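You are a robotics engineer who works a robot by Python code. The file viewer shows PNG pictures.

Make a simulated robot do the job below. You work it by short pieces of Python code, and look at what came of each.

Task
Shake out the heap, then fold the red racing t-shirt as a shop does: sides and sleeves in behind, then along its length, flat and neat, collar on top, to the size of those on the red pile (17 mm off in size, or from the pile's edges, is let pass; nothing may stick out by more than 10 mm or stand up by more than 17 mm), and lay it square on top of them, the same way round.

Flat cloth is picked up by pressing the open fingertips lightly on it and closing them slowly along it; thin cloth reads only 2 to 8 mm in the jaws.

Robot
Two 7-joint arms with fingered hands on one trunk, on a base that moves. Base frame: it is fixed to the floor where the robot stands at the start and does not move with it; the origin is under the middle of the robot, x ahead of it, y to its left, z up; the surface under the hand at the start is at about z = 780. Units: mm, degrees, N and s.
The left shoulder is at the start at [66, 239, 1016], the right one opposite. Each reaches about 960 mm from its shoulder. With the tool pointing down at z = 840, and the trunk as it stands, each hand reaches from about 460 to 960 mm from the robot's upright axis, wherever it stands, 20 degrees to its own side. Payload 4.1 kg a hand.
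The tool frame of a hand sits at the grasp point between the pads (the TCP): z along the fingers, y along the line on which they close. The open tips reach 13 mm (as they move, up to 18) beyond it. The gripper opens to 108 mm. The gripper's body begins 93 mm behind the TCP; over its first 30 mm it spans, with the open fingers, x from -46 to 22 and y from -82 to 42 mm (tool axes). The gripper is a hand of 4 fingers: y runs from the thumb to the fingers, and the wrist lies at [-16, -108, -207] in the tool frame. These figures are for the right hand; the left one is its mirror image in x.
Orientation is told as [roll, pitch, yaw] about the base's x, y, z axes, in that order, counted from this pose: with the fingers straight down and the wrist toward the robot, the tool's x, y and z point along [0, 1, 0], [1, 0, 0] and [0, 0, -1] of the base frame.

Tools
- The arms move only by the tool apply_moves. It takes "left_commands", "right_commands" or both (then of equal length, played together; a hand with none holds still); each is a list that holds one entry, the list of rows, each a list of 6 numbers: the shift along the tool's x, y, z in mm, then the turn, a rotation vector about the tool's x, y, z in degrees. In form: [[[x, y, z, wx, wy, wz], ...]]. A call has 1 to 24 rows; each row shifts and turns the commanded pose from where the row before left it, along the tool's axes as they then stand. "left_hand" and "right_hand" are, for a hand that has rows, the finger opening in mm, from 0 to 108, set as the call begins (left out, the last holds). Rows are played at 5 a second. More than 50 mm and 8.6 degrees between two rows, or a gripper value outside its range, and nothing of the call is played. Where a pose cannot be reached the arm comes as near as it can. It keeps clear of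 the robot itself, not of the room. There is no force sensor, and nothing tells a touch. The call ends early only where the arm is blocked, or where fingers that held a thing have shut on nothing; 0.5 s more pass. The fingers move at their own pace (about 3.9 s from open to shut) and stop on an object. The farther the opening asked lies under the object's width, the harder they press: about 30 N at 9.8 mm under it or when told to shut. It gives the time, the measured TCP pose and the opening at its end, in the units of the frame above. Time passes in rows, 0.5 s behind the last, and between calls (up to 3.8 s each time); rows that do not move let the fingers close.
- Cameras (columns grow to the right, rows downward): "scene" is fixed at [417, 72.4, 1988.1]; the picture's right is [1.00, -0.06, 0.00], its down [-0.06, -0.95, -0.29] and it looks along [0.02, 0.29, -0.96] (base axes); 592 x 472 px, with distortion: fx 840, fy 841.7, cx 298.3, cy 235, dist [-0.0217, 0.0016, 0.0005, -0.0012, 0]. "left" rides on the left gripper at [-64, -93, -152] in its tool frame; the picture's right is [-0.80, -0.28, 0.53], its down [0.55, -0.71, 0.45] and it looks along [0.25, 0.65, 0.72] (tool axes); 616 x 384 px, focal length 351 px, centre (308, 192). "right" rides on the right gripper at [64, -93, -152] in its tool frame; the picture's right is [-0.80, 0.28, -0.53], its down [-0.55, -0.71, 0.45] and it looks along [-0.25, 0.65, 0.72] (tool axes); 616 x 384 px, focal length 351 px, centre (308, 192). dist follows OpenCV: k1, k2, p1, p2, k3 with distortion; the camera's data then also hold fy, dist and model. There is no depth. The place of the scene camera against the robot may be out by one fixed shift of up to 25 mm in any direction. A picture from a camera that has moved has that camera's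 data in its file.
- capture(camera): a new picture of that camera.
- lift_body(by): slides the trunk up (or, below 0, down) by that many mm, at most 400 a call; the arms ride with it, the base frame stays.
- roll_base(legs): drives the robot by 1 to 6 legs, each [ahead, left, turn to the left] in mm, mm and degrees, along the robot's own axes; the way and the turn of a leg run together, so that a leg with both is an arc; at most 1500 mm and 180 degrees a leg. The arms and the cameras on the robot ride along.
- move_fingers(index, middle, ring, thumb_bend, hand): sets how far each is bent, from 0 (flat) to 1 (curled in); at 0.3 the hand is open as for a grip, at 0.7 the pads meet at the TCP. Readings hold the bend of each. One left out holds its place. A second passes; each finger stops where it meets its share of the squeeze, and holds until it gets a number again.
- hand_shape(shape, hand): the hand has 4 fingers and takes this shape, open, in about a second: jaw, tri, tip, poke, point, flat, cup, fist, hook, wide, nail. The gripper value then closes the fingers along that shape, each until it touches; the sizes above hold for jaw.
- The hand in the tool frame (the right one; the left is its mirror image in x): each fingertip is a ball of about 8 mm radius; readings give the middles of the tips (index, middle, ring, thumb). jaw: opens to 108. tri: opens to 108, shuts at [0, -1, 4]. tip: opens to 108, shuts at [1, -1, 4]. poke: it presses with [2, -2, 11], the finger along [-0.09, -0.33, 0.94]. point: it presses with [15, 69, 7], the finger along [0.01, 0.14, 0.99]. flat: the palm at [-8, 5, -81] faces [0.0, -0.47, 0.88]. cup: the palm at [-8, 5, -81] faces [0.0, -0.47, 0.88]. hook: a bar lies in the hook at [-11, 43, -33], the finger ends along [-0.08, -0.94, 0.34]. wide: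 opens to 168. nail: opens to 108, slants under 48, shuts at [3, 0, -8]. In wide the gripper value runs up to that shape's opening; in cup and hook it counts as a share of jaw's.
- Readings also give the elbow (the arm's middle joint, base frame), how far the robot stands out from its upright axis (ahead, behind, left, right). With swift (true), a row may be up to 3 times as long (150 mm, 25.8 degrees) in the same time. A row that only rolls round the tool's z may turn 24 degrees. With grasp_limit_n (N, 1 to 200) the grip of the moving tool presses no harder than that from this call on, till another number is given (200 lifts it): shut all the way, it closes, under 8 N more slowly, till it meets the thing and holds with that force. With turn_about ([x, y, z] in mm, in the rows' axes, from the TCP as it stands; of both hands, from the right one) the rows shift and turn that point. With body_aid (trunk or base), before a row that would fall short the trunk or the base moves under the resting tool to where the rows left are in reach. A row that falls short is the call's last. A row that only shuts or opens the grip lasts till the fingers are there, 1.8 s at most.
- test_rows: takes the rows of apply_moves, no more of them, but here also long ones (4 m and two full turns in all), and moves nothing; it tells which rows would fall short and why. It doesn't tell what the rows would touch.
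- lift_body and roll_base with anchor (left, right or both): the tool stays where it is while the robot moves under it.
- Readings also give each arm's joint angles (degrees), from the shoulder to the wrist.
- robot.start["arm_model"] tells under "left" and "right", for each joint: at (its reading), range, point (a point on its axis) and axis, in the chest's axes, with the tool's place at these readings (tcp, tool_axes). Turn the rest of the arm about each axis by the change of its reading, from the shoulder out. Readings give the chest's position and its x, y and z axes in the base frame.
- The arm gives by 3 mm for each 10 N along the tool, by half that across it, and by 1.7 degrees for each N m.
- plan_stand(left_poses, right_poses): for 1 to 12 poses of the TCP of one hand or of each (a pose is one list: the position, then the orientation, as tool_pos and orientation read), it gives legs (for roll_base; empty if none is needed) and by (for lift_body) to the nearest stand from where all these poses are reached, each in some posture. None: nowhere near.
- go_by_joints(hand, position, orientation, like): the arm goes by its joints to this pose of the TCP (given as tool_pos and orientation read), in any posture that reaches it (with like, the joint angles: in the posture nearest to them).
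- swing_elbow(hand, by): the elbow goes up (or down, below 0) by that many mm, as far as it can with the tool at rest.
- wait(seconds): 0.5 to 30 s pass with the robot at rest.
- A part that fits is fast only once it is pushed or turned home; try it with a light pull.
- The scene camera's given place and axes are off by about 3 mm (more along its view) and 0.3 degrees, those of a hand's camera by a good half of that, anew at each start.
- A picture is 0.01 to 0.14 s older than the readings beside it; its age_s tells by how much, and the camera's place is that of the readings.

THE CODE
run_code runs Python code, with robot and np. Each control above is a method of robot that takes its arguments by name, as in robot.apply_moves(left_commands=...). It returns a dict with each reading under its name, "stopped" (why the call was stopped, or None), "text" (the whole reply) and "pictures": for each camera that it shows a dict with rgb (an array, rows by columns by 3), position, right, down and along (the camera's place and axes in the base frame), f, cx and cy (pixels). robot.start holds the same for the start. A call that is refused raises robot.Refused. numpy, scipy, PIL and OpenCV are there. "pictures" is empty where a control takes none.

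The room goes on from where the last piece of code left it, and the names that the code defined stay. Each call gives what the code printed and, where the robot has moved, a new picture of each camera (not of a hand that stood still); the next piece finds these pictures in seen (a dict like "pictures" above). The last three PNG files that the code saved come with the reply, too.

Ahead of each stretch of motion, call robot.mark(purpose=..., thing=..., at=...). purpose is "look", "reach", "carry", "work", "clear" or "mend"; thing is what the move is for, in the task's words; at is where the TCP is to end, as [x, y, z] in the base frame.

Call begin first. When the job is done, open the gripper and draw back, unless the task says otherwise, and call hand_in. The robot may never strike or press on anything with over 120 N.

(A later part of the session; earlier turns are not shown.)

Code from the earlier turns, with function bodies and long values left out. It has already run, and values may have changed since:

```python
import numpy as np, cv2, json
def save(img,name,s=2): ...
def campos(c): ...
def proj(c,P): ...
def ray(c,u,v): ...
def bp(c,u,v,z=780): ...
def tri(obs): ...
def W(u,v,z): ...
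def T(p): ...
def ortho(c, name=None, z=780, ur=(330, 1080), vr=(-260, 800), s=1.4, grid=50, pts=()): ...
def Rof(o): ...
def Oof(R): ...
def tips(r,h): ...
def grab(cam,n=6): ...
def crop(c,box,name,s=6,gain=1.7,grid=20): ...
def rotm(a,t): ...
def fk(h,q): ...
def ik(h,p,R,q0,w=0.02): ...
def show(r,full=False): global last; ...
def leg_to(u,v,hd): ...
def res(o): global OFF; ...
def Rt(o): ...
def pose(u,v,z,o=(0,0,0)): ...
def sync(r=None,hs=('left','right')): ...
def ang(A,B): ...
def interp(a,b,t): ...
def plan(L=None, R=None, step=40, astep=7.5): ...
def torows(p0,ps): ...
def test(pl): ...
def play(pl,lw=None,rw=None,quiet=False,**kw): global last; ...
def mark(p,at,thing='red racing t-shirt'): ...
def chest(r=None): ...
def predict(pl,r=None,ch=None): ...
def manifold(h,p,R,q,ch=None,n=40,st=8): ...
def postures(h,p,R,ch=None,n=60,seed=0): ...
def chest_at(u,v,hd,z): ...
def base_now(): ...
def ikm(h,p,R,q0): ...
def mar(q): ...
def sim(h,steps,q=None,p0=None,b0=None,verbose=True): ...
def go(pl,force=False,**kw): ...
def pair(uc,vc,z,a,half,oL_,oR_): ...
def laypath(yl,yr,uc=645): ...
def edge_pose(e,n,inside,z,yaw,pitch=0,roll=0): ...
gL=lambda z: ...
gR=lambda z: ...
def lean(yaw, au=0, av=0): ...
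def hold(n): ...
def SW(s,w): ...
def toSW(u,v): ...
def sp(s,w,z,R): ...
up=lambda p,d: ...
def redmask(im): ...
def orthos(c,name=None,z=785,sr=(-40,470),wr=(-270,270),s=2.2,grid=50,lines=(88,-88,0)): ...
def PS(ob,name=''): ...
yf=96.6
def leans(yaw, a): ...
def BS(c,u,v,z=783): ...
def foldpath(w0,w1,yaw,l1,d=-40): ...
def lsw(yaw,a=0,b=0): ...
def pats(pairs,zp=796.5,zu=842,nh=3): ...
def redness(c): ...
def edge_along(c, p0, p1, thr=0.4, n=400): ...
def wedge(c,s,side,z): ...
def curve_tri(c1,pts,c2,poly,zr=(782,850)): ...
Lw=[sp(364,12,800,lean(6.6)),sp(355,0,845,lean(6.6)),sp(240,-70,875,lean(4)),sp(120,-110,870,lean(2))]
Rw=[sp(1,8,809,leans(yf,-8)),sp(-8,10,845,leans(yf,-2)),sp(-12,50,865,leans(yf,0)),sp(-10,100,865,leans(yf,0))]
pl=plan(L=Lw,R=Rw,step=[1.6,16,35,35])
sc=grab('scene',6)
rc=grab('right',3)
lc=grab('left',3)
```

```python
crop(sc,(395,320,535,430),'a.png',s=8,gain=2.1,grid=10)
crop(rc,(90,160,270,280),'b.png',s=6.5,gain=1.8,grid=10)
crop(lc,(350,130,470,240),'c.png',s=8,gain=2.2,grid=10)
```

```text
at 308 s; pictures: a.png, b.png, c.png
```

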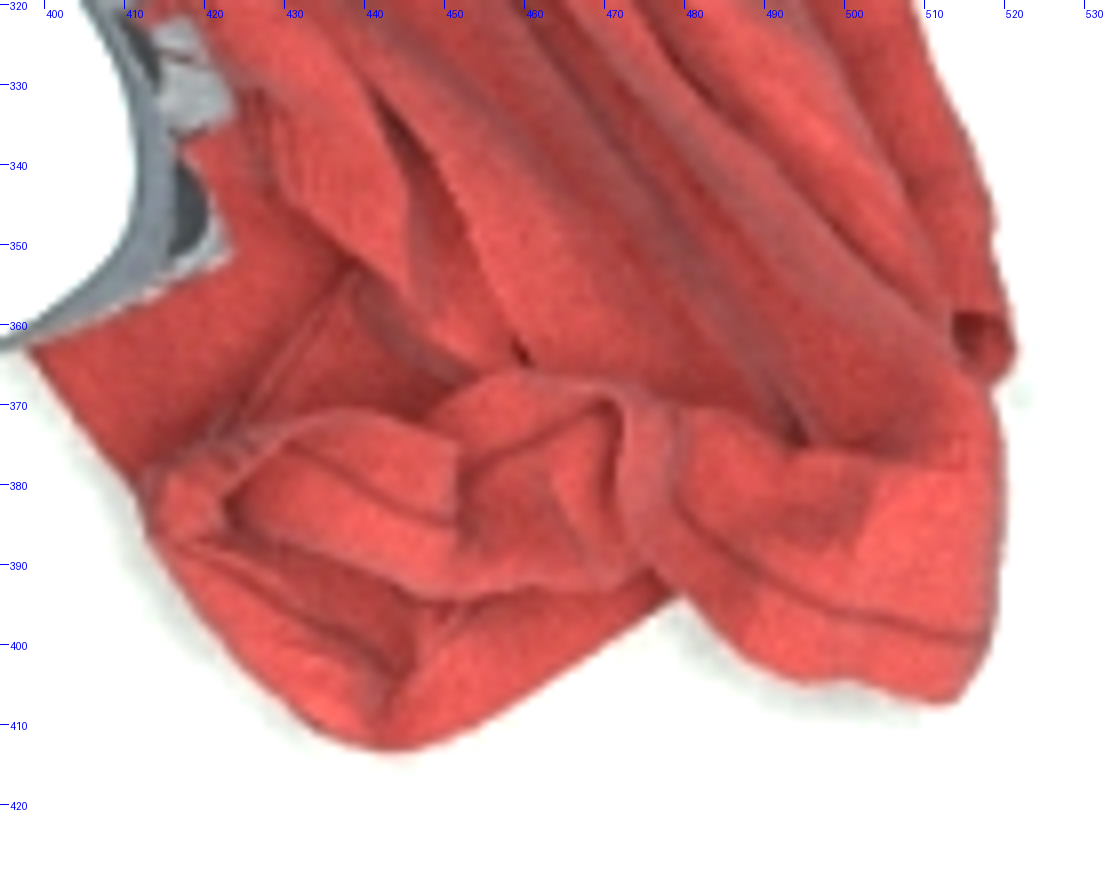

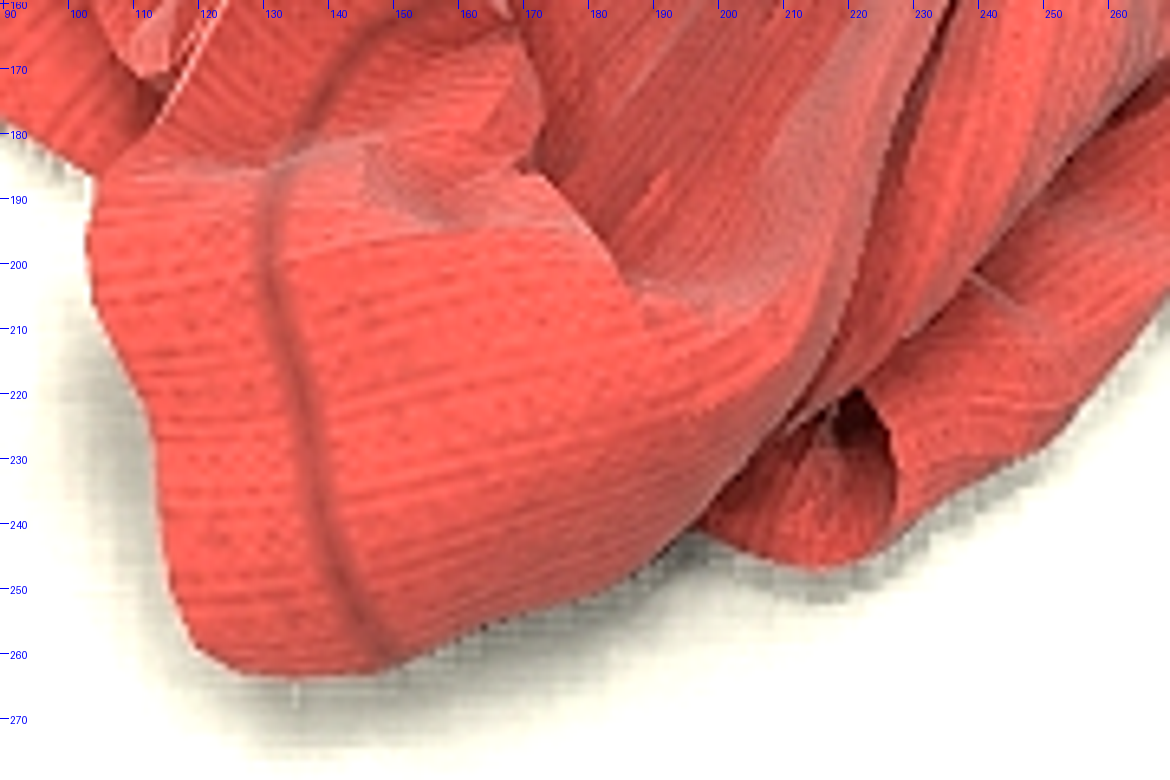

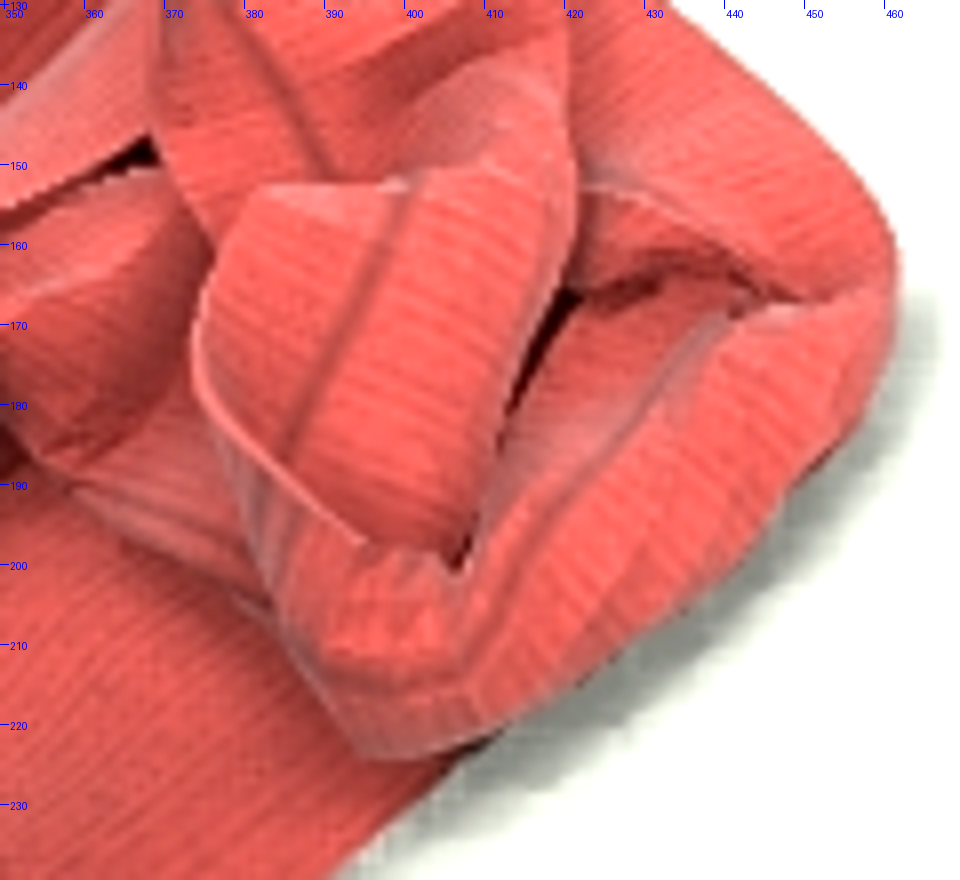

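```python
PS([(sc,421,381),(lc,400,199),(rc,86,58)],'Cn edge')
PS([(sc,413,383),(lc,398,222)],'Cn outer')
PS([(sc,513,407),(lc,438,62),(rc,121,260)],'far corner')
PS([(sc,517,399),(lc,423,58),(rc,149,260)],'far stitch')
PS([(sc,480,393),(lc,413,112),(rc,104,186)],'hem pt')
PS([(sc,519,375),(lc,385,55),(rc,205,225)],'far side')
for y,a in ((135,-8),):
    sim('right',[(sp(-16,28,840,lean(y)),None),(sp(-16,28,800,lean(y)),None),(sp(10,140,900,lean(y+10)),None)])
sim('left',[(sp(68,-72,850,lean(-15)),None),(sp(68,-72,815,lean(-15)),None),(sp(10,-130,900,lean(-20)),None),(sp(-15,-130,820,lean(-20)),None)])
sim('left',[(sp(68,-72,850,lean(-45)),None),(sp(68,-72,815,lean(-45)),None),(sp(10,-130,900,lean(-45)),None),(sp(-15,-130,820,lean(-45)),None)])
```

```text
Cn edge [ 67.7 -71.8] [617.9 -40.  812. ] [[1.1, 1.1], [-3.1, 2.0], [-1.2, -0.1]]
Cn outer [ 74.7 -82.2] [606.8 -34.3 806.1] [[-0.4, -0.7], [1.3, -0.9]]
far corner [-29.   21.5] [ 721.7 -125.4  799.9] [[1.7, -0.5], [2.2, 1.1], [0.5, -3.1]]
far stitch [-22.9  33.1] [ 732.5 -117.9  803.3] [[2.4, -1.0], [2.1, 1.4], [-1.5, -3.6]]
hem pt [10.5 -8.6] [687.3 -89.6 799. ] [[0.7, 0.9], [8.0, 0.4], [12.2, -5.4]]
far side [ 2.8 48.1] [744.5 -90.7 822.4] [[1.7, -0.1], [-1.4, 1.2], [-3.5, -1.1]]
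  r [ 727. -112.  840.] q [ 70.  39. -77.  38. -58.  96.  56.] el [ 502. -279. 1098.] vmax -276 marg 19 err 0.0
  r [ 727. -112.  800.] q [ 68.  36. -77.  33. -58.  94.  53.] el [ 501. -265. 1076.] vmax -265 marg 21 err 0.0
  r [835. -73. 900.] q [  86.   24. -147.   11.    5.  102.   34.] el [ 531. -170. 1138.] vmax -170 marg 0 err 54.6
  l [618. -40. 850.] q [ 70.  17. -81. 105.  33. -83.  87.] el [ 487.  344. 1050.] vmax 353 marg 22 err 0.0
  l [618. -40. 815.] q [ 68.  16. -84. 103.  29. -80.  88.] el [ 480.  343. 1031.] vmax 343 marg 35 err 0.0
  l [ 567. -104.  900.] q [ 76.  10. -78. 108.  37. -89.  88.] el [ 494.  287. 1073.] vmax 326 marg 26 err 0.0
  l [ 570. -129.  820.] q [ 71.   5. -85.  98.  30. -82.  89.] el [ 477.  264. 1033.] vmax 277 marg 28 err 0.0
  l [618. -40. 850.] q [ 72.  24. -82. 106.  41. -60.  59.] el [ 490.  384. 1075.] vmax 385 marg 19 err 0.0
  l [618. -40. 815.] q [ 69.  23. -84. 103.  38. -58.  59.] el [ 484.  381. 1053.] vmax 381 marg 41 err 0.0
  l [ 567. -104.  900.] q [ 78.  17. -80. 109.  43. -70.  66.] el [ 501.  326. 1096.] vmax 365 marg 35 err 0.0
  l [ 570. -129.  820.] q [ 72.  11. -86. 100.  35. -64.  66.] el [ 486.  300. 1046.] vmax 313 marg 34 err 0.0
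at 308 s; pictures: none, as the robot has not moved
```

```python
def leanY(yaw,a):  # lean the upper end toward the thumb side by a
    t=np.radians(yaw);return lean(yaw,-a*np.cos(t),-a*np.sin(t))
PL=sp(68,-74,805,leanY(-30,4));PR=sp(-12,25,795.5,leanY(135,8))
mark('mend',PL)
r=go(plan(L=[up(PL,40),up(PL,10),PL],R=[up(PR,45),up(PR,10),PR],step=[25,14,5]),lw=26,rw=32)
rc=grab('right',2);crop(rc,(150,130,440,384),'a.png',s=3.3,gain=1.7)
lc=grab('left',2);crop(lc,(176,130,466,384),'b.png',s=3.3,gain=2.1)
```

```text
t=310.2 stopped=None
 left: uvz=[615.3 -40.1 804.3] rpy_t=[  0.2  -4.1 -29.9] w=25.2 q=[66.8, 20.1, -86.9, 105.3, 23.8, -68.5, 78.9] el=[ 478.  373. 1030.]
 right: uvz=[ 726.1 -108.2  796.7] rpy_t=[ -0.3  -7.7 135.1] w=32.8 q=[67.1, 32.4, -76.7, 22.5, -54.1, 101.4, 46.7] el=[ 506. -239. 1063.]
 base uv=[48. 79.] hd=2.8 chest z=1163.5
 err {'left': [-0.4, -0.2, -0.7], 'right': [2.9, -0.1, 1.2]}
at 310 s; pictures: scene, right, left, a.png, b.png
```

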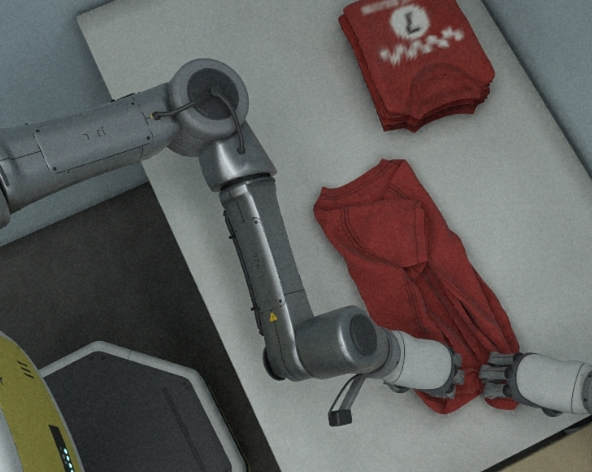

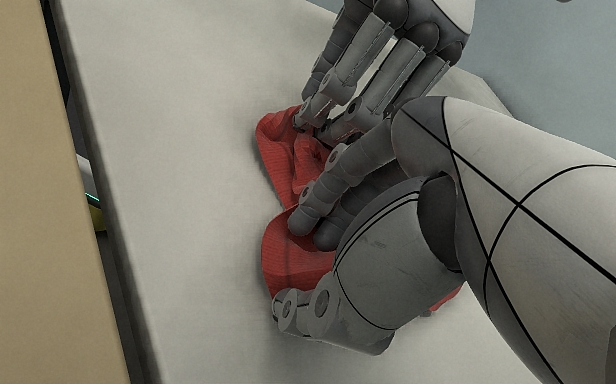

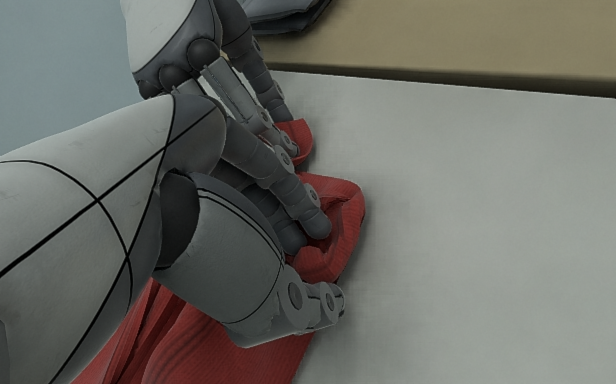

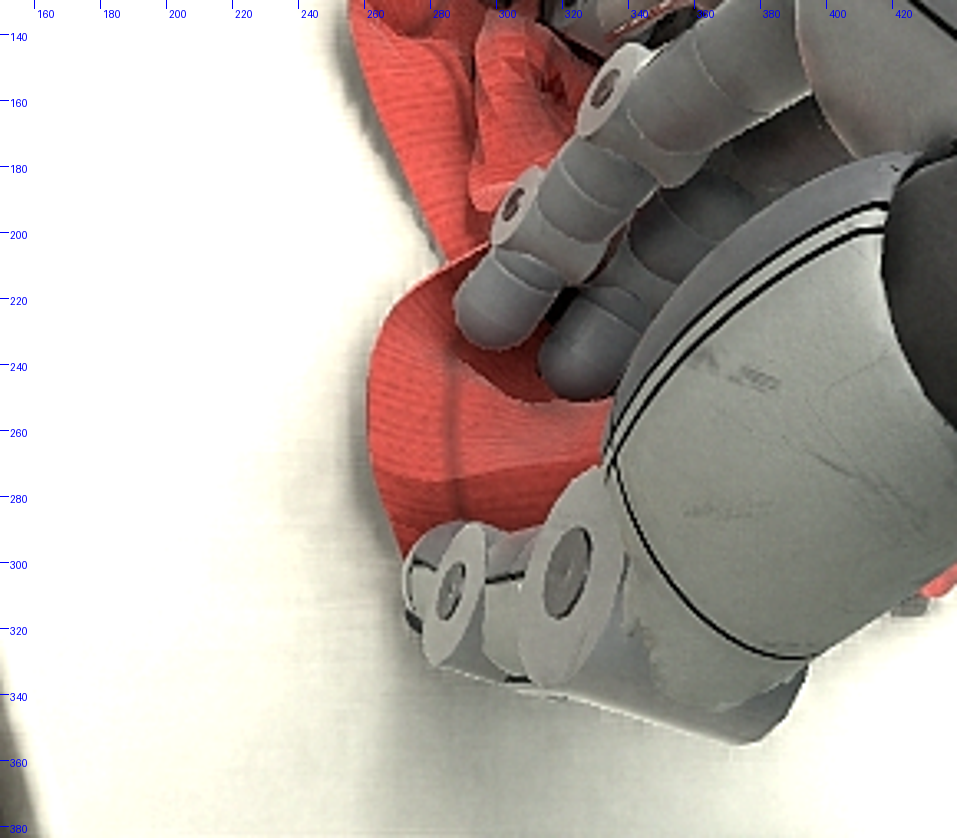

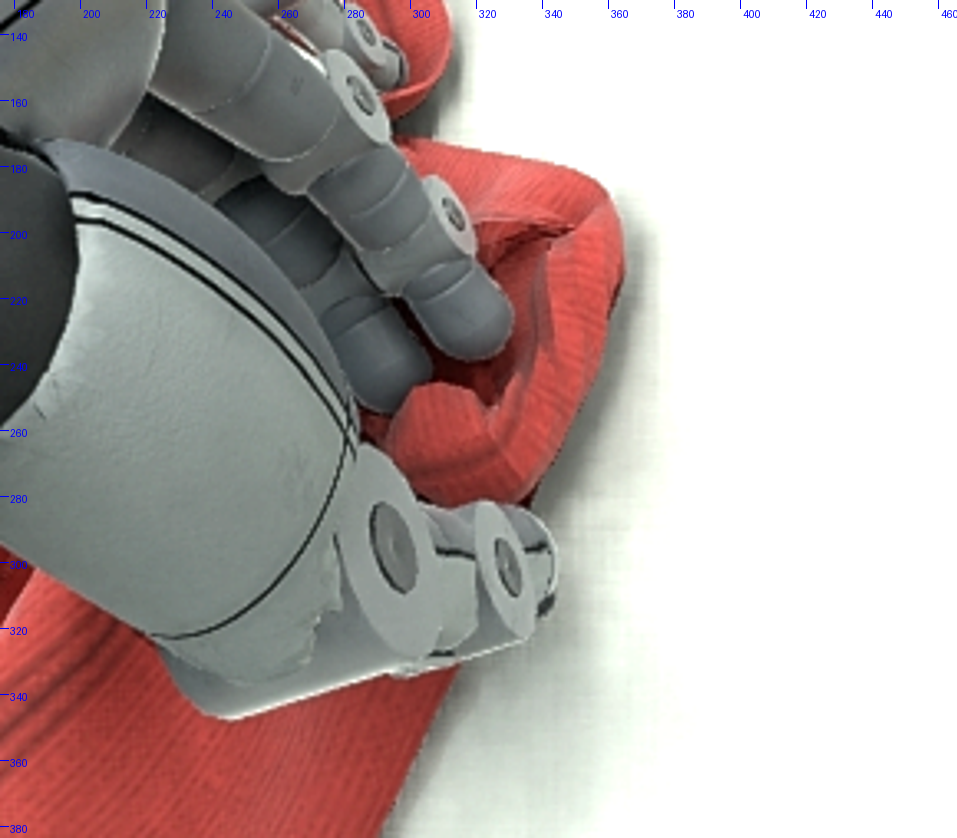

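```python
Lw=[sp(64,-78,825,leanY(-30,3)),sp(45,-95,870,lean(-25)),sp(35,-110,895,lean(-20))]
Rw=[sp(-10,30,818,leanY(130,4)),sp(5,70,870,lean(110,-5)),sp(25,115,895,lean(95,-10))]
mark('mend',Rw[-1])
r=play(hold(2),lw=0,rw=0,quiet=True)
r=go(plan(L=Lw,R=Rw,step=[10,16,14]))
sc=grab('scene',4);rc=grab('right',2);lc=grab('left',2)
crop(rc,(0,0,440,384),'a.png',s=2.6,gain=1.6)
crop(lc,(176,0,616,384),'b.png',s=2.6,gain=2.0)
crop(sc,(290,140,592,472),'c.png',s=3.3,gain=2.0)
```

```text
t=316.3 stopped=None
 left: uvz=[584.7 -76.7 894.6] rpy_t=[  0.3  -0.4 -19.9] w=0.0 q=[75.7, 14.0, -79.5, 109.9, 36.4, -87.6, 87.8] el=[ 499.  316. 1077.]
 right: uvz=[808.1 -61.  894.8] rpy_t=[-10.3   0.8  95.1] w=0.0 q=[70.3, 46.1, -69.8, 52.7, -58.7, 64.6, 93.3] el=[ 493. -314. 1120.]
 base uv=[48. 79.] hd=2.8 chest z=1161.7
 err {'left': [1.0, 0.1, -0.4], 'right': [-0.3, -0.0, -0.2]}
at 316 s; pictures: scene, right, left, a.png, b.png, c.png
```

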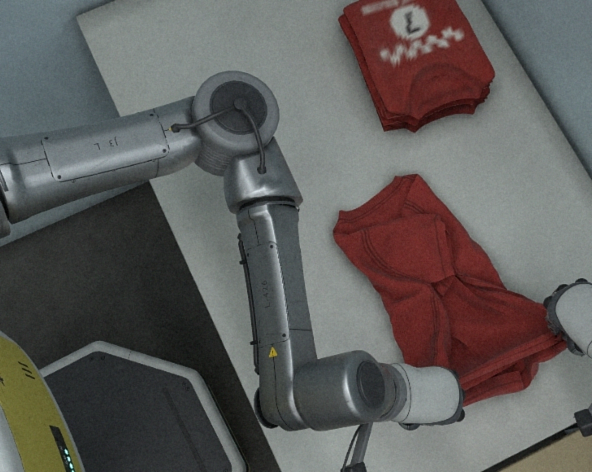

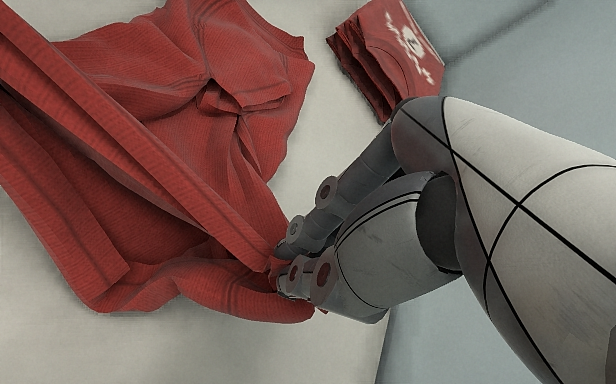

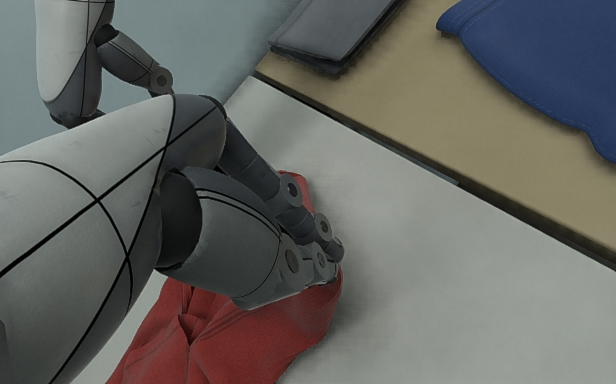

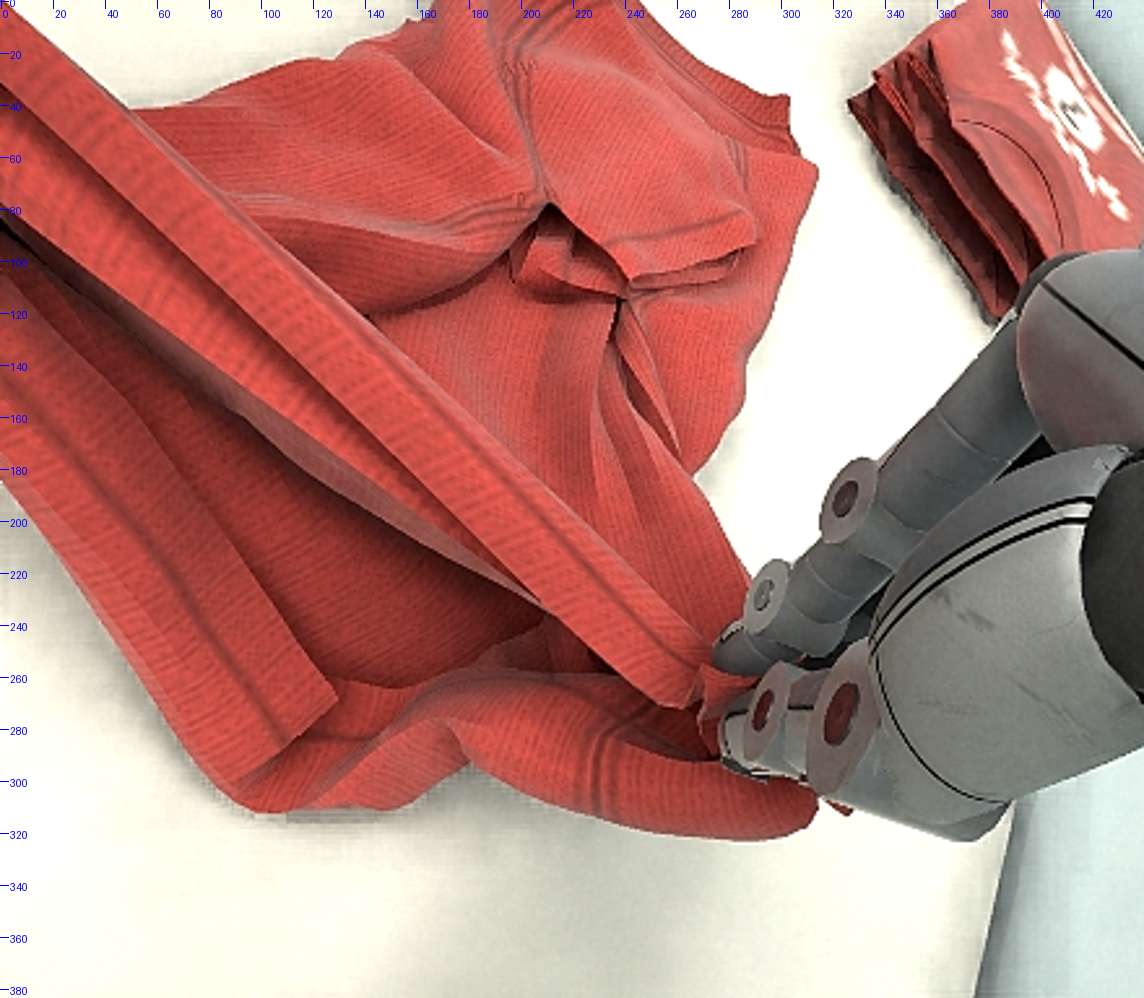

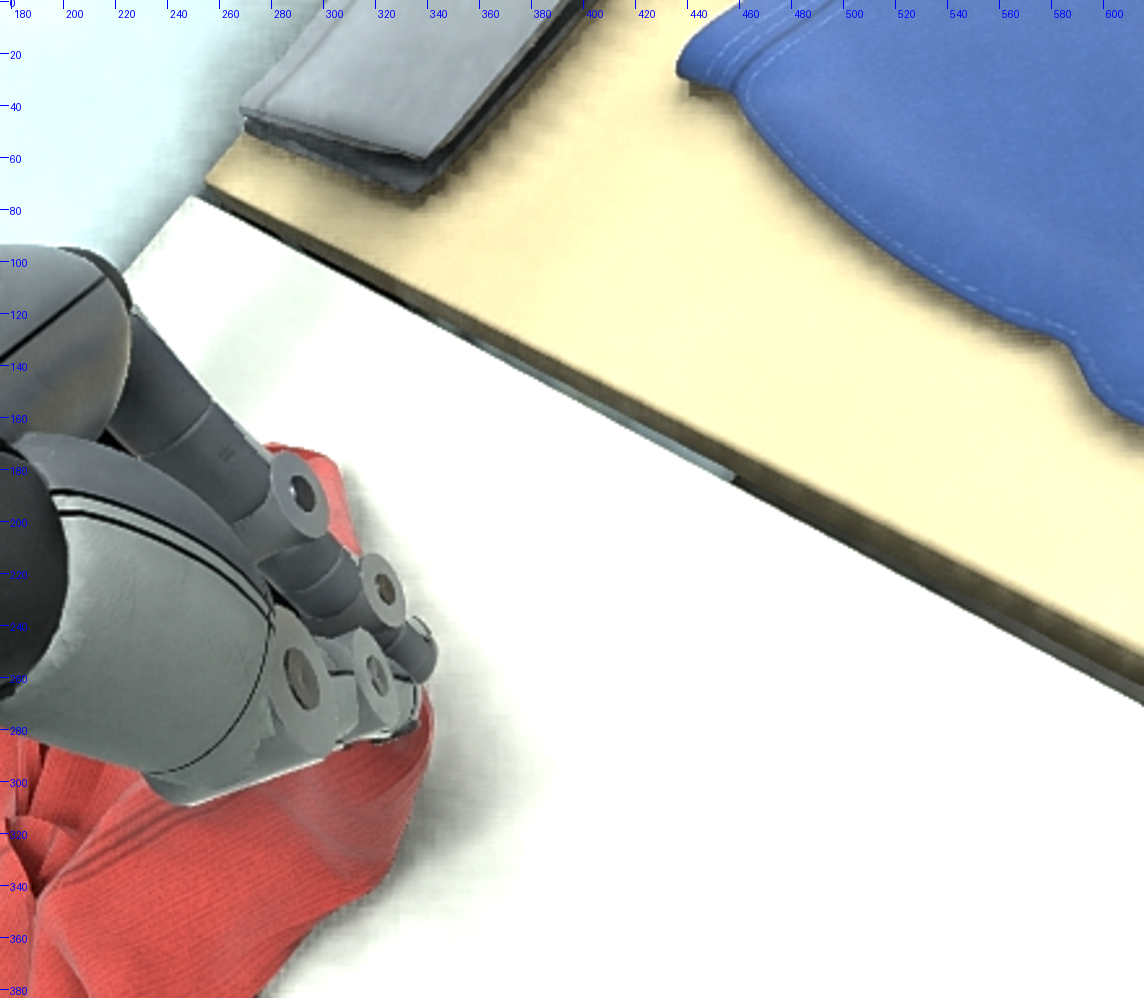

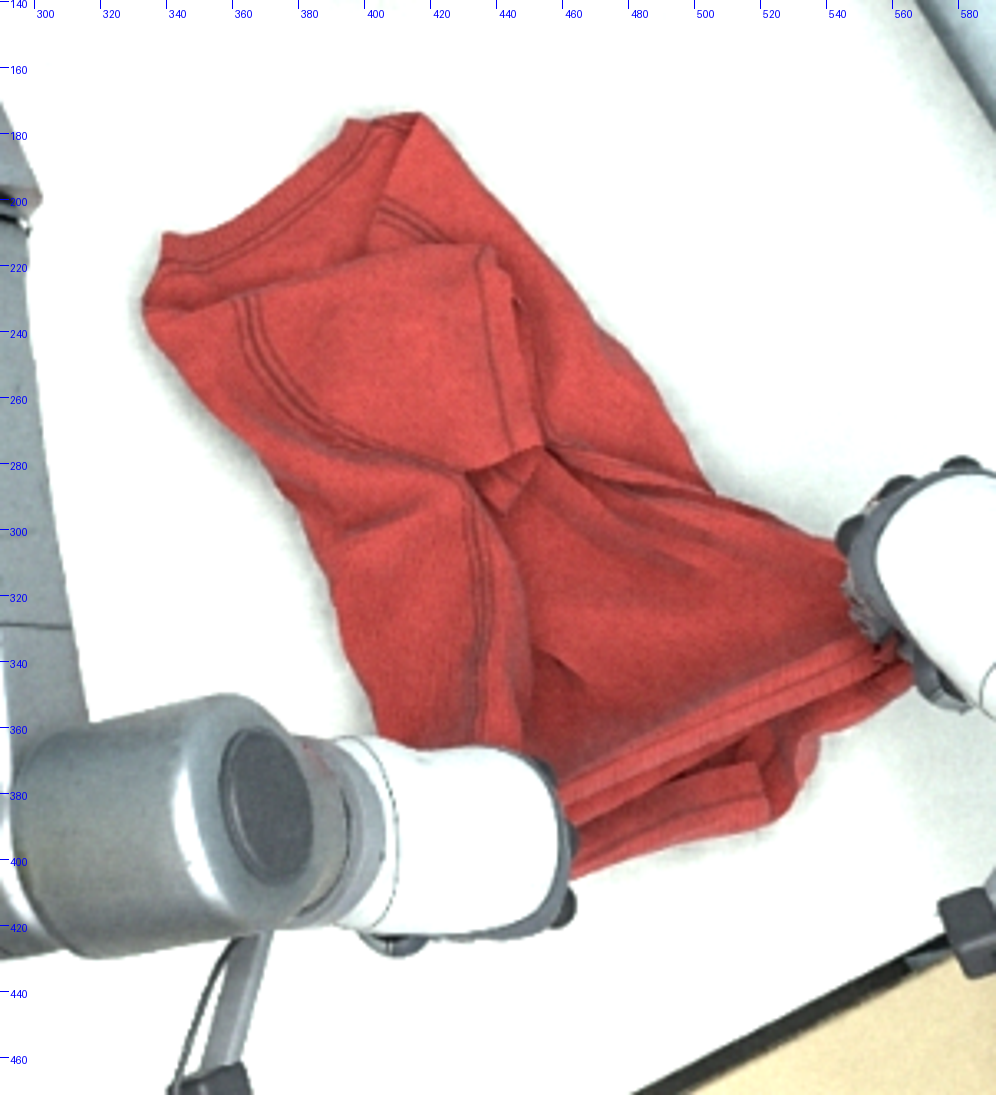

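```python
Lw=[sp(25,-95,860,lean(-20)),sp(12,-105,835,lean(-20)),sp(3,-135,812,lean(-20)),sp(2,-146,806,lean(-20))]
Rw=[sp(18,130,862,lean(95,-10)),sp(5,120,838,lean(95,-8)),sp(-5,85,815,lean(96,-4)),sp(-8,72,808,lean(96.6,0))]
mark('mend',Rw[-1])
r=go(plan(L=Lw,R=Rw,step=[12,10,10,8]),quiet=True)
r=go(plan(R=[sp(-8,72,812,lean(96.6,0)),sp(-8,85,850,lean(96.6,-3)),sp(-8,135,865,lean(96.6,-8))],step=[0.6,14,20]),rw=34)
sc=grab('scene',6);rc=grab('right',3);lc=grab('left',3)
print(orthos(sc,'a.png',z=792,sr=(-90,400),wr=(-200,200),s=2.4))
crop(rc,(0,0,440,384),'b.png',s=2.6,gain=1.6)
```

```text
t=324.2 stopped=None
 left: uvz=[ 551.6 -114.4  805.2] rpy_t=[ -0.2   0.  -19.9] w=0.0 q=[69.4, 6.3, -87.8, 102.3, 27.6, -83.8, 92.3] el=[ 477.  280. 1023.]
 right: uvz=[833.  -90.1 865.2] rpy_t=[-8.2  1.2 96.9] w=35.6 q=[70.4, 39.8, -70.5, 35.2, -55.7, 71.9, 81.7] el=[ 506. -277. 1105.]
 base uv=[48. 79.] hd=2.8 chest z=1163.1
 err {'right': [1.0, 1.3, 0.2]}
{10: (-82, 95), 40: (-101, 94), 70: (-119, 93), 100: (-107, 90), 130: (-93, 99), 160: (-79, 106), 190: (-66, 105), 220: (-58, 108), 250: (-56, 110), 280: (-58, 109), 310: (-56, 111), 340: (-30, -10), 400: (135, 199)}
at 324 s; pictures: scene, right, left, a.png, b.png
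```

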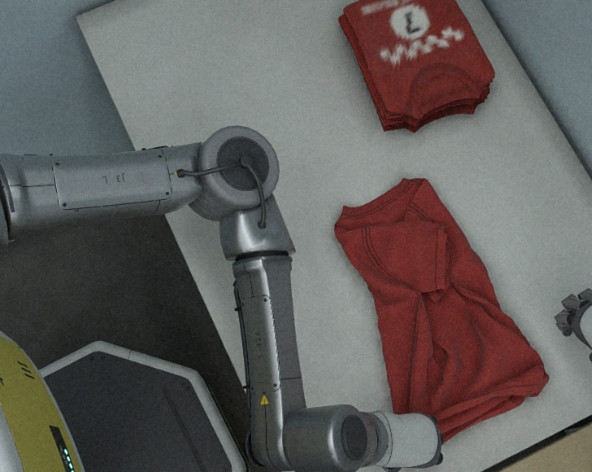

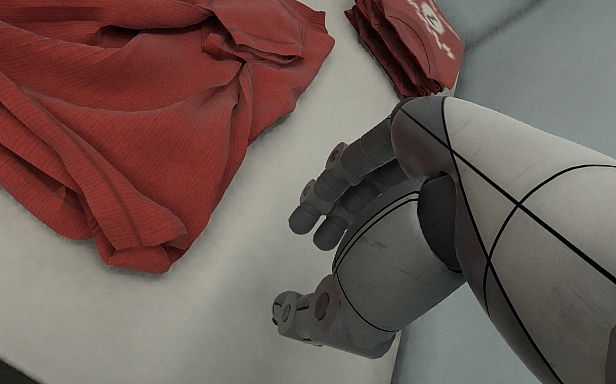

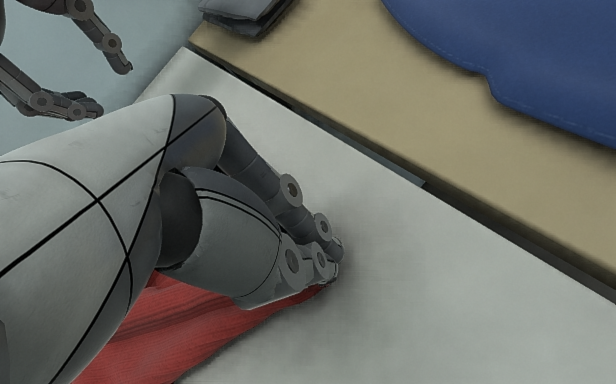

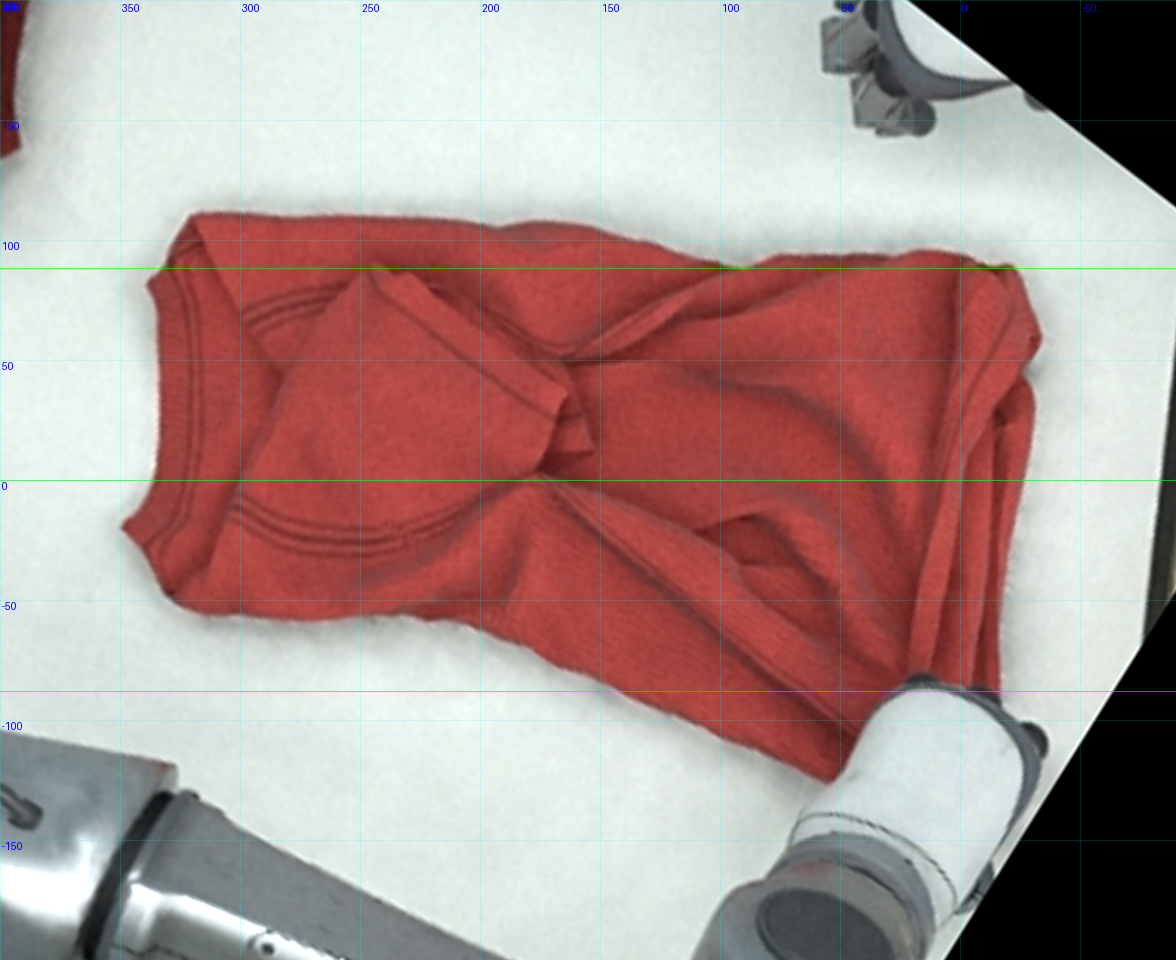

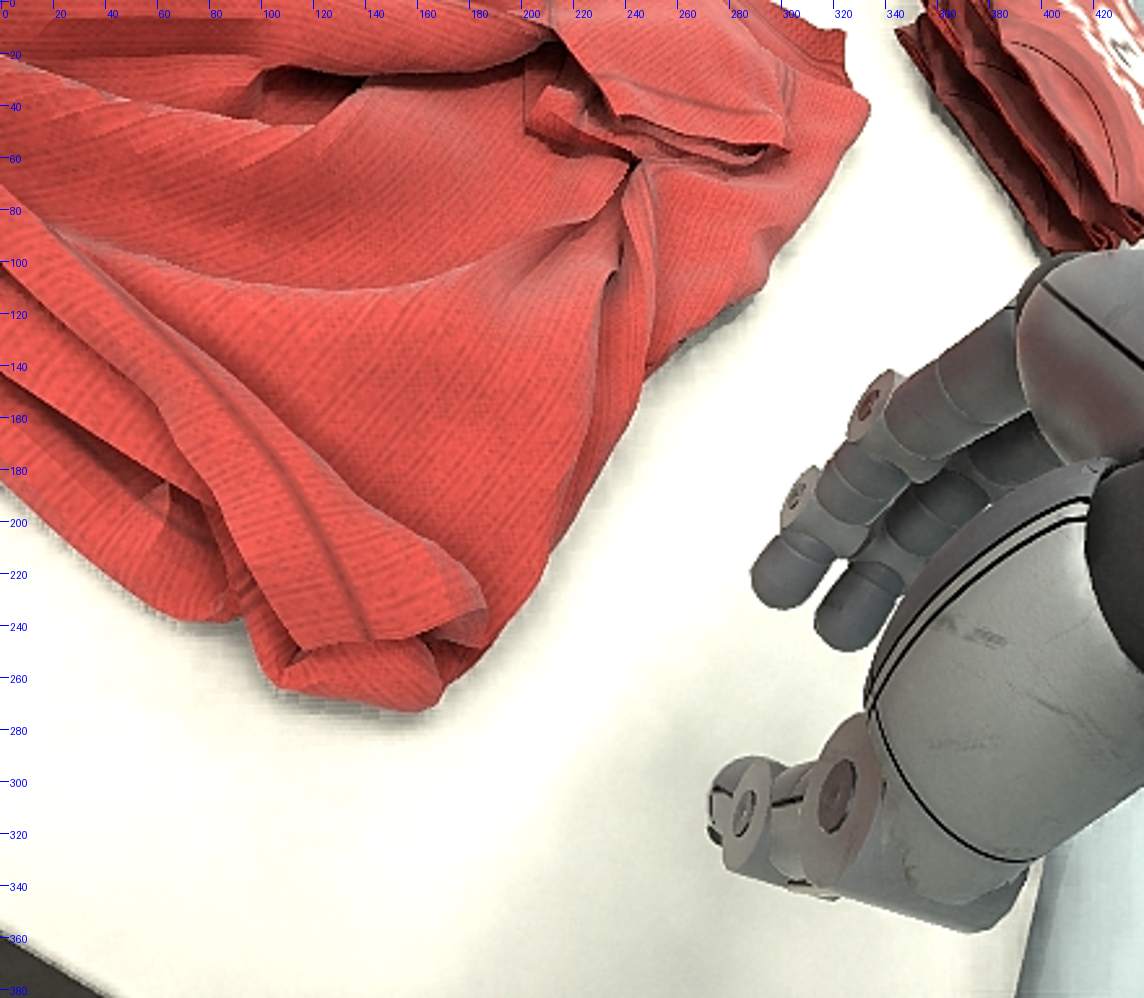

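```python
print('drag Cn');sim('left',[(sp(20,-200,850,lean(-25)),None),(sp(25,-245,850,lean(-30)),None)])
print('drag Cn lean');sim('left',[(sp(20,-200,850,lean(-40,10)),None),(sp(25,-245,850,lean(-55,15)),None)])
for y in (-20,-60,-83):
    print('near cuff yaw',y);sim('left',[(sp(230,75,850,lean(y)),None),(sp(230,75,800,lean(y)),None),(sp(240,-70,940,lean(y)),None),(sp(240,-215,810,lean(y)),None),(sp(240,-40,810,lean(y)),None),(sp(240,100,930,lean(y)),None),(sp(240,255,810,lean(y)),None)])
```

```text
drag Cn
  l [ 496. -102.  850.] q [ 71.   9. -86. 115.  30. -90.  93.] el [ 482.  290. 1039.] vmax 290 marg 25 err 0.0
  l [ 451. -102.  850.] q [ 71.   8. -88. 120.  28. -92.  93.] el [ 480.  286. 1034.] vmax 286 marg 23 err 0.0
drag Cn lean
  l [ 496. -102.  850.] q [ 72.  14. -82. 113.  43. -74.  76.] el [ 490.  321. 1056.] vmax 321 marg 31 err 0.0
  l [ 451. -102.  850.] q [ 71.  16. -82. 117.  51. -65.  64.] el [ 489.  337. 1054.] vmax 337 marg 27 err 0.0
near cuff yaw -20
  l [745. 138. 850.] q [ 71.  39. -81.  99.  43. -58.  66.] el [ 467.  477. 1100.] vmax 477 marg 34 err 0.0
  l [745. 138. 800.] q [ 67.  36. -83.  95.  38. -54.  66.] el [ 462.  469. 1068.] vmax 469 marg 49 err 0.0
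  l [600. 131. 940.] q [ 74.  48. -77. 131.  43. -77.  81.] el [ 450.  521. 1142.] vmax 521 marg 13 err 0.0
  l [456. 115. 810.] q [ 56.  38. -95. 141.  12. -90.  94.] el [ 421.  501. 1011.] vmax 521 marg 3 err 0.0
  l [630. 135. 810.] q [ 64.  43. -87. 117.  28. -66.  80.] el [ 440.  511. 1069.] vmax 516 marg 7 err 0.0
  l [769. 151. 930.] q [ 79.  42. -80.  98.  54. -58.  61.] el [ 474.  481. 1162.] vmax 508 marg 29 err 0.0
  l [923. 169. 810.] q [ 77.  12. -79.  30.  79. -40.  14.] el [ 499.  295. 1089.] vmax 464 marg 28 err 0.1
near cuff yaw -60
  l [745. 138. 850.] q [ 78.  41. -86.  91.  83. -37.   5.] el [ 474.  478. 1150.] vmax 478 marg 35 err 0.0
  l [745. 138. 800.] q [ 74.  38. -88.  87.  81. -33.   3.] el [ 474.  469. 1119.] vmax 469 marg 57 err 0.0
  l [600. 131. 940.] q [ 79.  55. -82. 125.  65. -46.  34.] el [ 433.  549. 1192.] vmax 549 marg 19 err 0.0
  l [456. 115. 810.] q [ 55.  48. -88. 139.  26. -57.  50.] el [ 395.  556. 1040.] vmax 558 marg 5 err 0.0
  l [630. 135. 810.] q [ 69.  47. -88. 113.  54. -38.  30.] el [ 438.  530. 1108.] vmax 556 marg 10 err 0.0
  l [769. 151. 930.] q [ 83.  43. -80.  88.  93. -45.  -2.] el [ 475.  480. 1186.] vmax 524 marg 35 err 0.0
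  l [923. 169. 810.] q [ 77.  11. -51.  21.  91. -54. -50.] el [ 500.  293. 1097.] vmax 456 marg 19 err 38.6
near cuff yaw -83
  l [745. 138. 850.] q [ 75.  36. -75.  78. 106. -52. -38.] el [ 482.  453. 1126.] vmax 458 marg 36 err 0.0
  l [745. 138. 800.] q [ 72.  33. -75.  74. 105. -49. -42.] el [ 480.  443. 1097.] vmax 443 marg 56 err 0.0
  l [600. 131. 940.] q [ 80.  53. -77. 118.  93. -46.  -7.] el [ 440.  540. 1193.] vmax 540 marg 26 err 0.0
  l [456. 115. 810.] q [ 58.  50. -84. 136.  50. -48.  17.] el [ 401.  559. 1058.] vmax 559 marg 8 err 0.0
  l [630. 135. 810.] q [ 68.  45. -80. 106.  86. -42. -16.] el [ 445.  519. 1106.] vmax 556 marg 13 err 0.0
  l [769. 151. 930.] q [ 79.  37. -68.  74. 108. -61. -40.] el [ 486.  450. 1158.] vmax 511 marg 43 err 0.0
  l [923. 169. 810.] q [ 77.  11. -44.  21.  91. -65. -73.] el [ 501.  297. 1100.] vmax 416 marg 19 err 71.0
at 324 s; pictures: none, as the robot has not moved
```

```python
Lw=[sp(15,-175,822,lean(-22)),sp(50,-232,828,lean(-28))]
mark('mend',Lw[-1])
r=go(plan(L=Lw,step=[10,10]))
sc=grab('scene',6);rc=grab('right',3)
print(orthos(sc,'a.png',z=792,sr=(-90,400),wr=(-260,200),s=2.3))
crop(rc,(0,0,440,384),'b.png',s=2.6,gain=1.6)
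```

```text
t=326.9 stopped=None
 left: uvz=[460.3 -76.6 826.8] rpy_t=[ -0.2   0.  -28. ] w=0.0 q=[67.6, 10.9, -90.7, 121.8, 24.5, -91.6, 94.0] el=[ 476.  313. 1017.]
 right: uvz=[832.1 -89.7 864.9] rpy_t=[-8.2  1.2 96.8] w=35.6 q=[70.3, 39.9, -70.4, 35.5, -55.7, 71.8, 81.8] el=[ 505. -277. 1105.]
 base uv=[48. 79.] hd=2.8 chest z=1162.9
 err {'left': [-0.5, -0.6, -1.2]}
{10: (-163, 13), 40: (-179, 20), 70: (-173, 25), 100: (-193, 44), 130: (-166, 62), 160: (-138, 70), 190: (-111, 85), 220: (-83, 96), 250: (-69, 106), 280: (-61, 113), 310: (-47, 58), 340: (-16, 5), 400: (135, 199)}
at 329 s; pictures: scene, left, a.png, b.png
```

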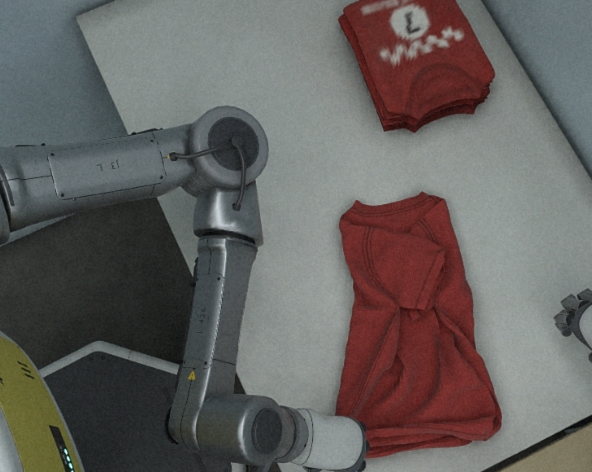

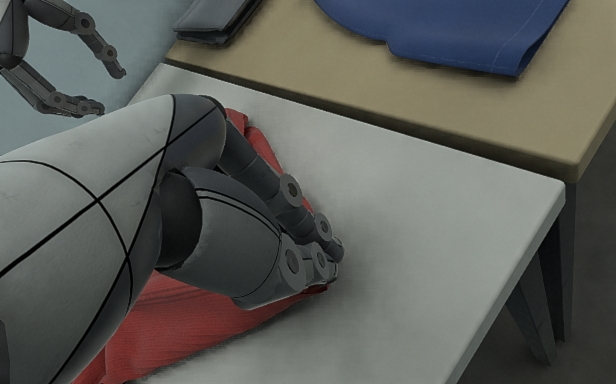

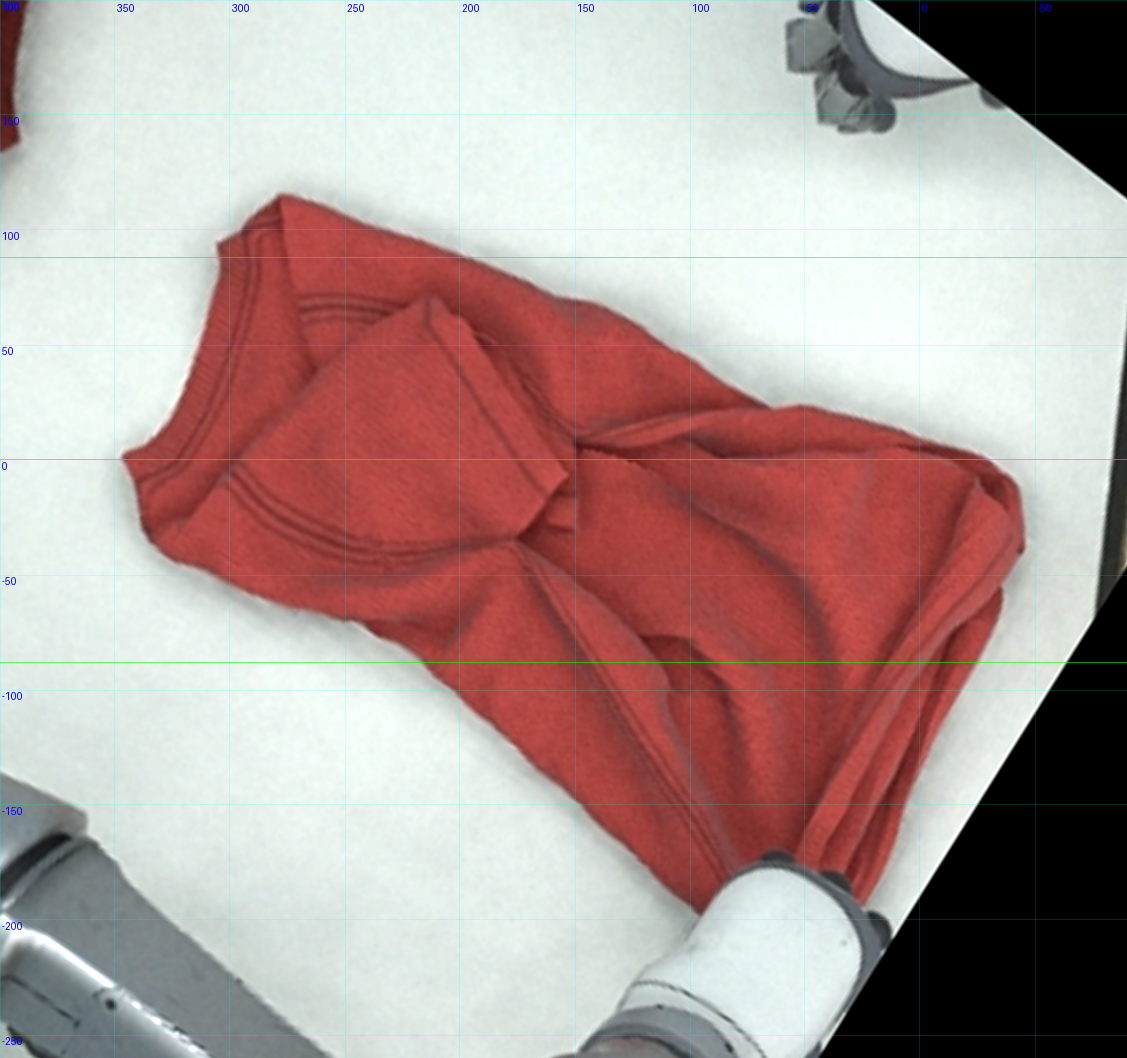

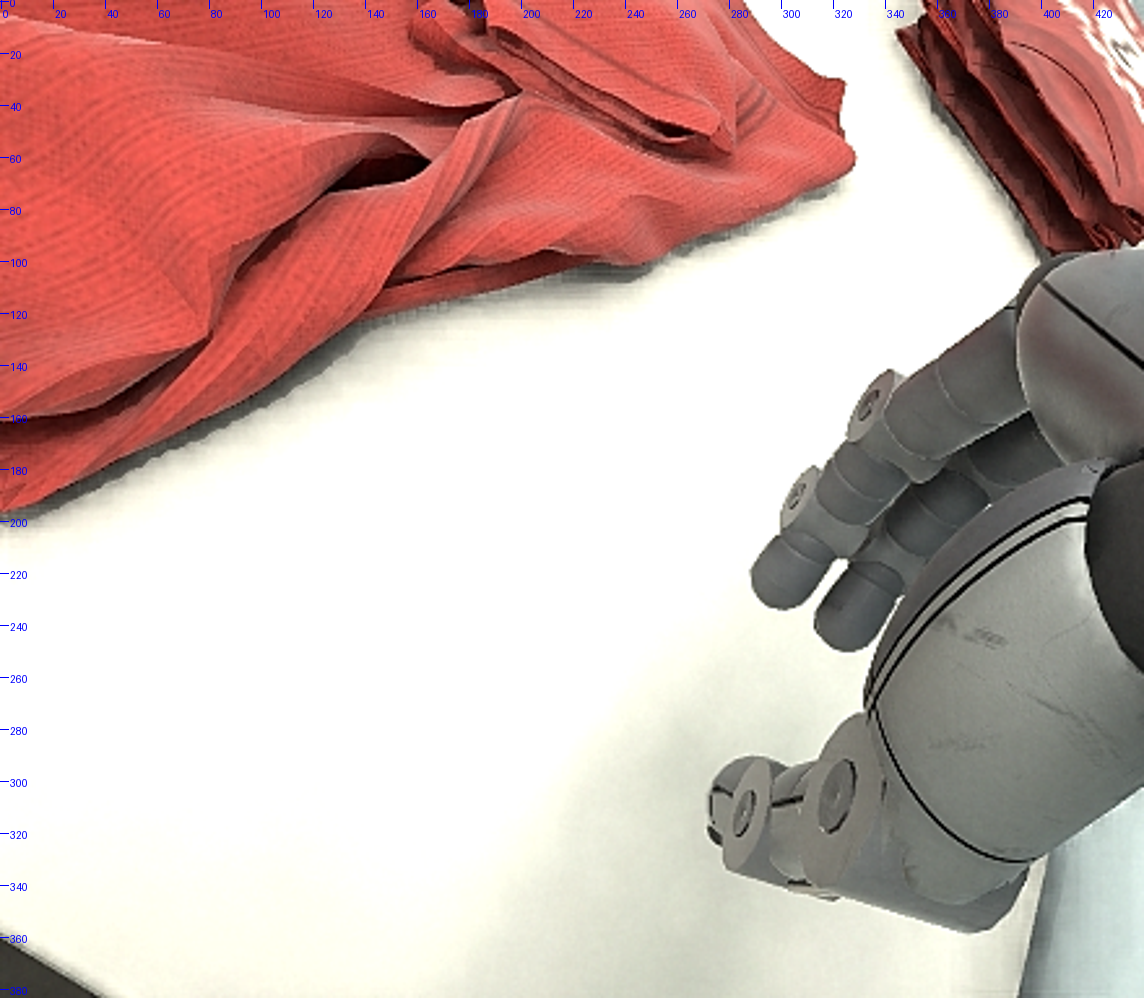

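```python
Rw=[sp(-15,70,865,lean(112)),sp(-22,22,850,lean(128))]
mark('mend',Rw[-1])
r=go(plan(R=Rw,step=[25,20]))
sc=grab('scene',8);rc=grab('right',3);lc=grab('left',3)
crop(sc,(430,350,540,470),'a.png',s=8,gain=2.1,grid=10)
crop(rc,(100,60,400,330),'b.png',s=4,gain=1.8)
```

```text
t=330.5 stopped=None
 left: uvz=[460.4 -76.4 827.4] rpy_t=[ -0.2   0.  -28. ] w=0.0 q=[67.6, 10.9, -90.6, 121.9, 24.6, -91.6, 93.9] el=[ 476.  313. 1017.]
 right: uvz=[ 721.4 -117.4  849.2] rpy_t=[0.000e+00 1.000e-01 1.282e+02] w=35.6 q=[68.0, 45.3, -73.4, 47.9, -57.3, 90.5, 65.7] el=[ 489. -314. 1104.]
 base uv=[48. 79.] hd=2.8 chest z=1162.9
 err {'right': [-0.0, 1.0, -0.8]}
at 331 s; pictures: scene, right, a.png, b.png
```

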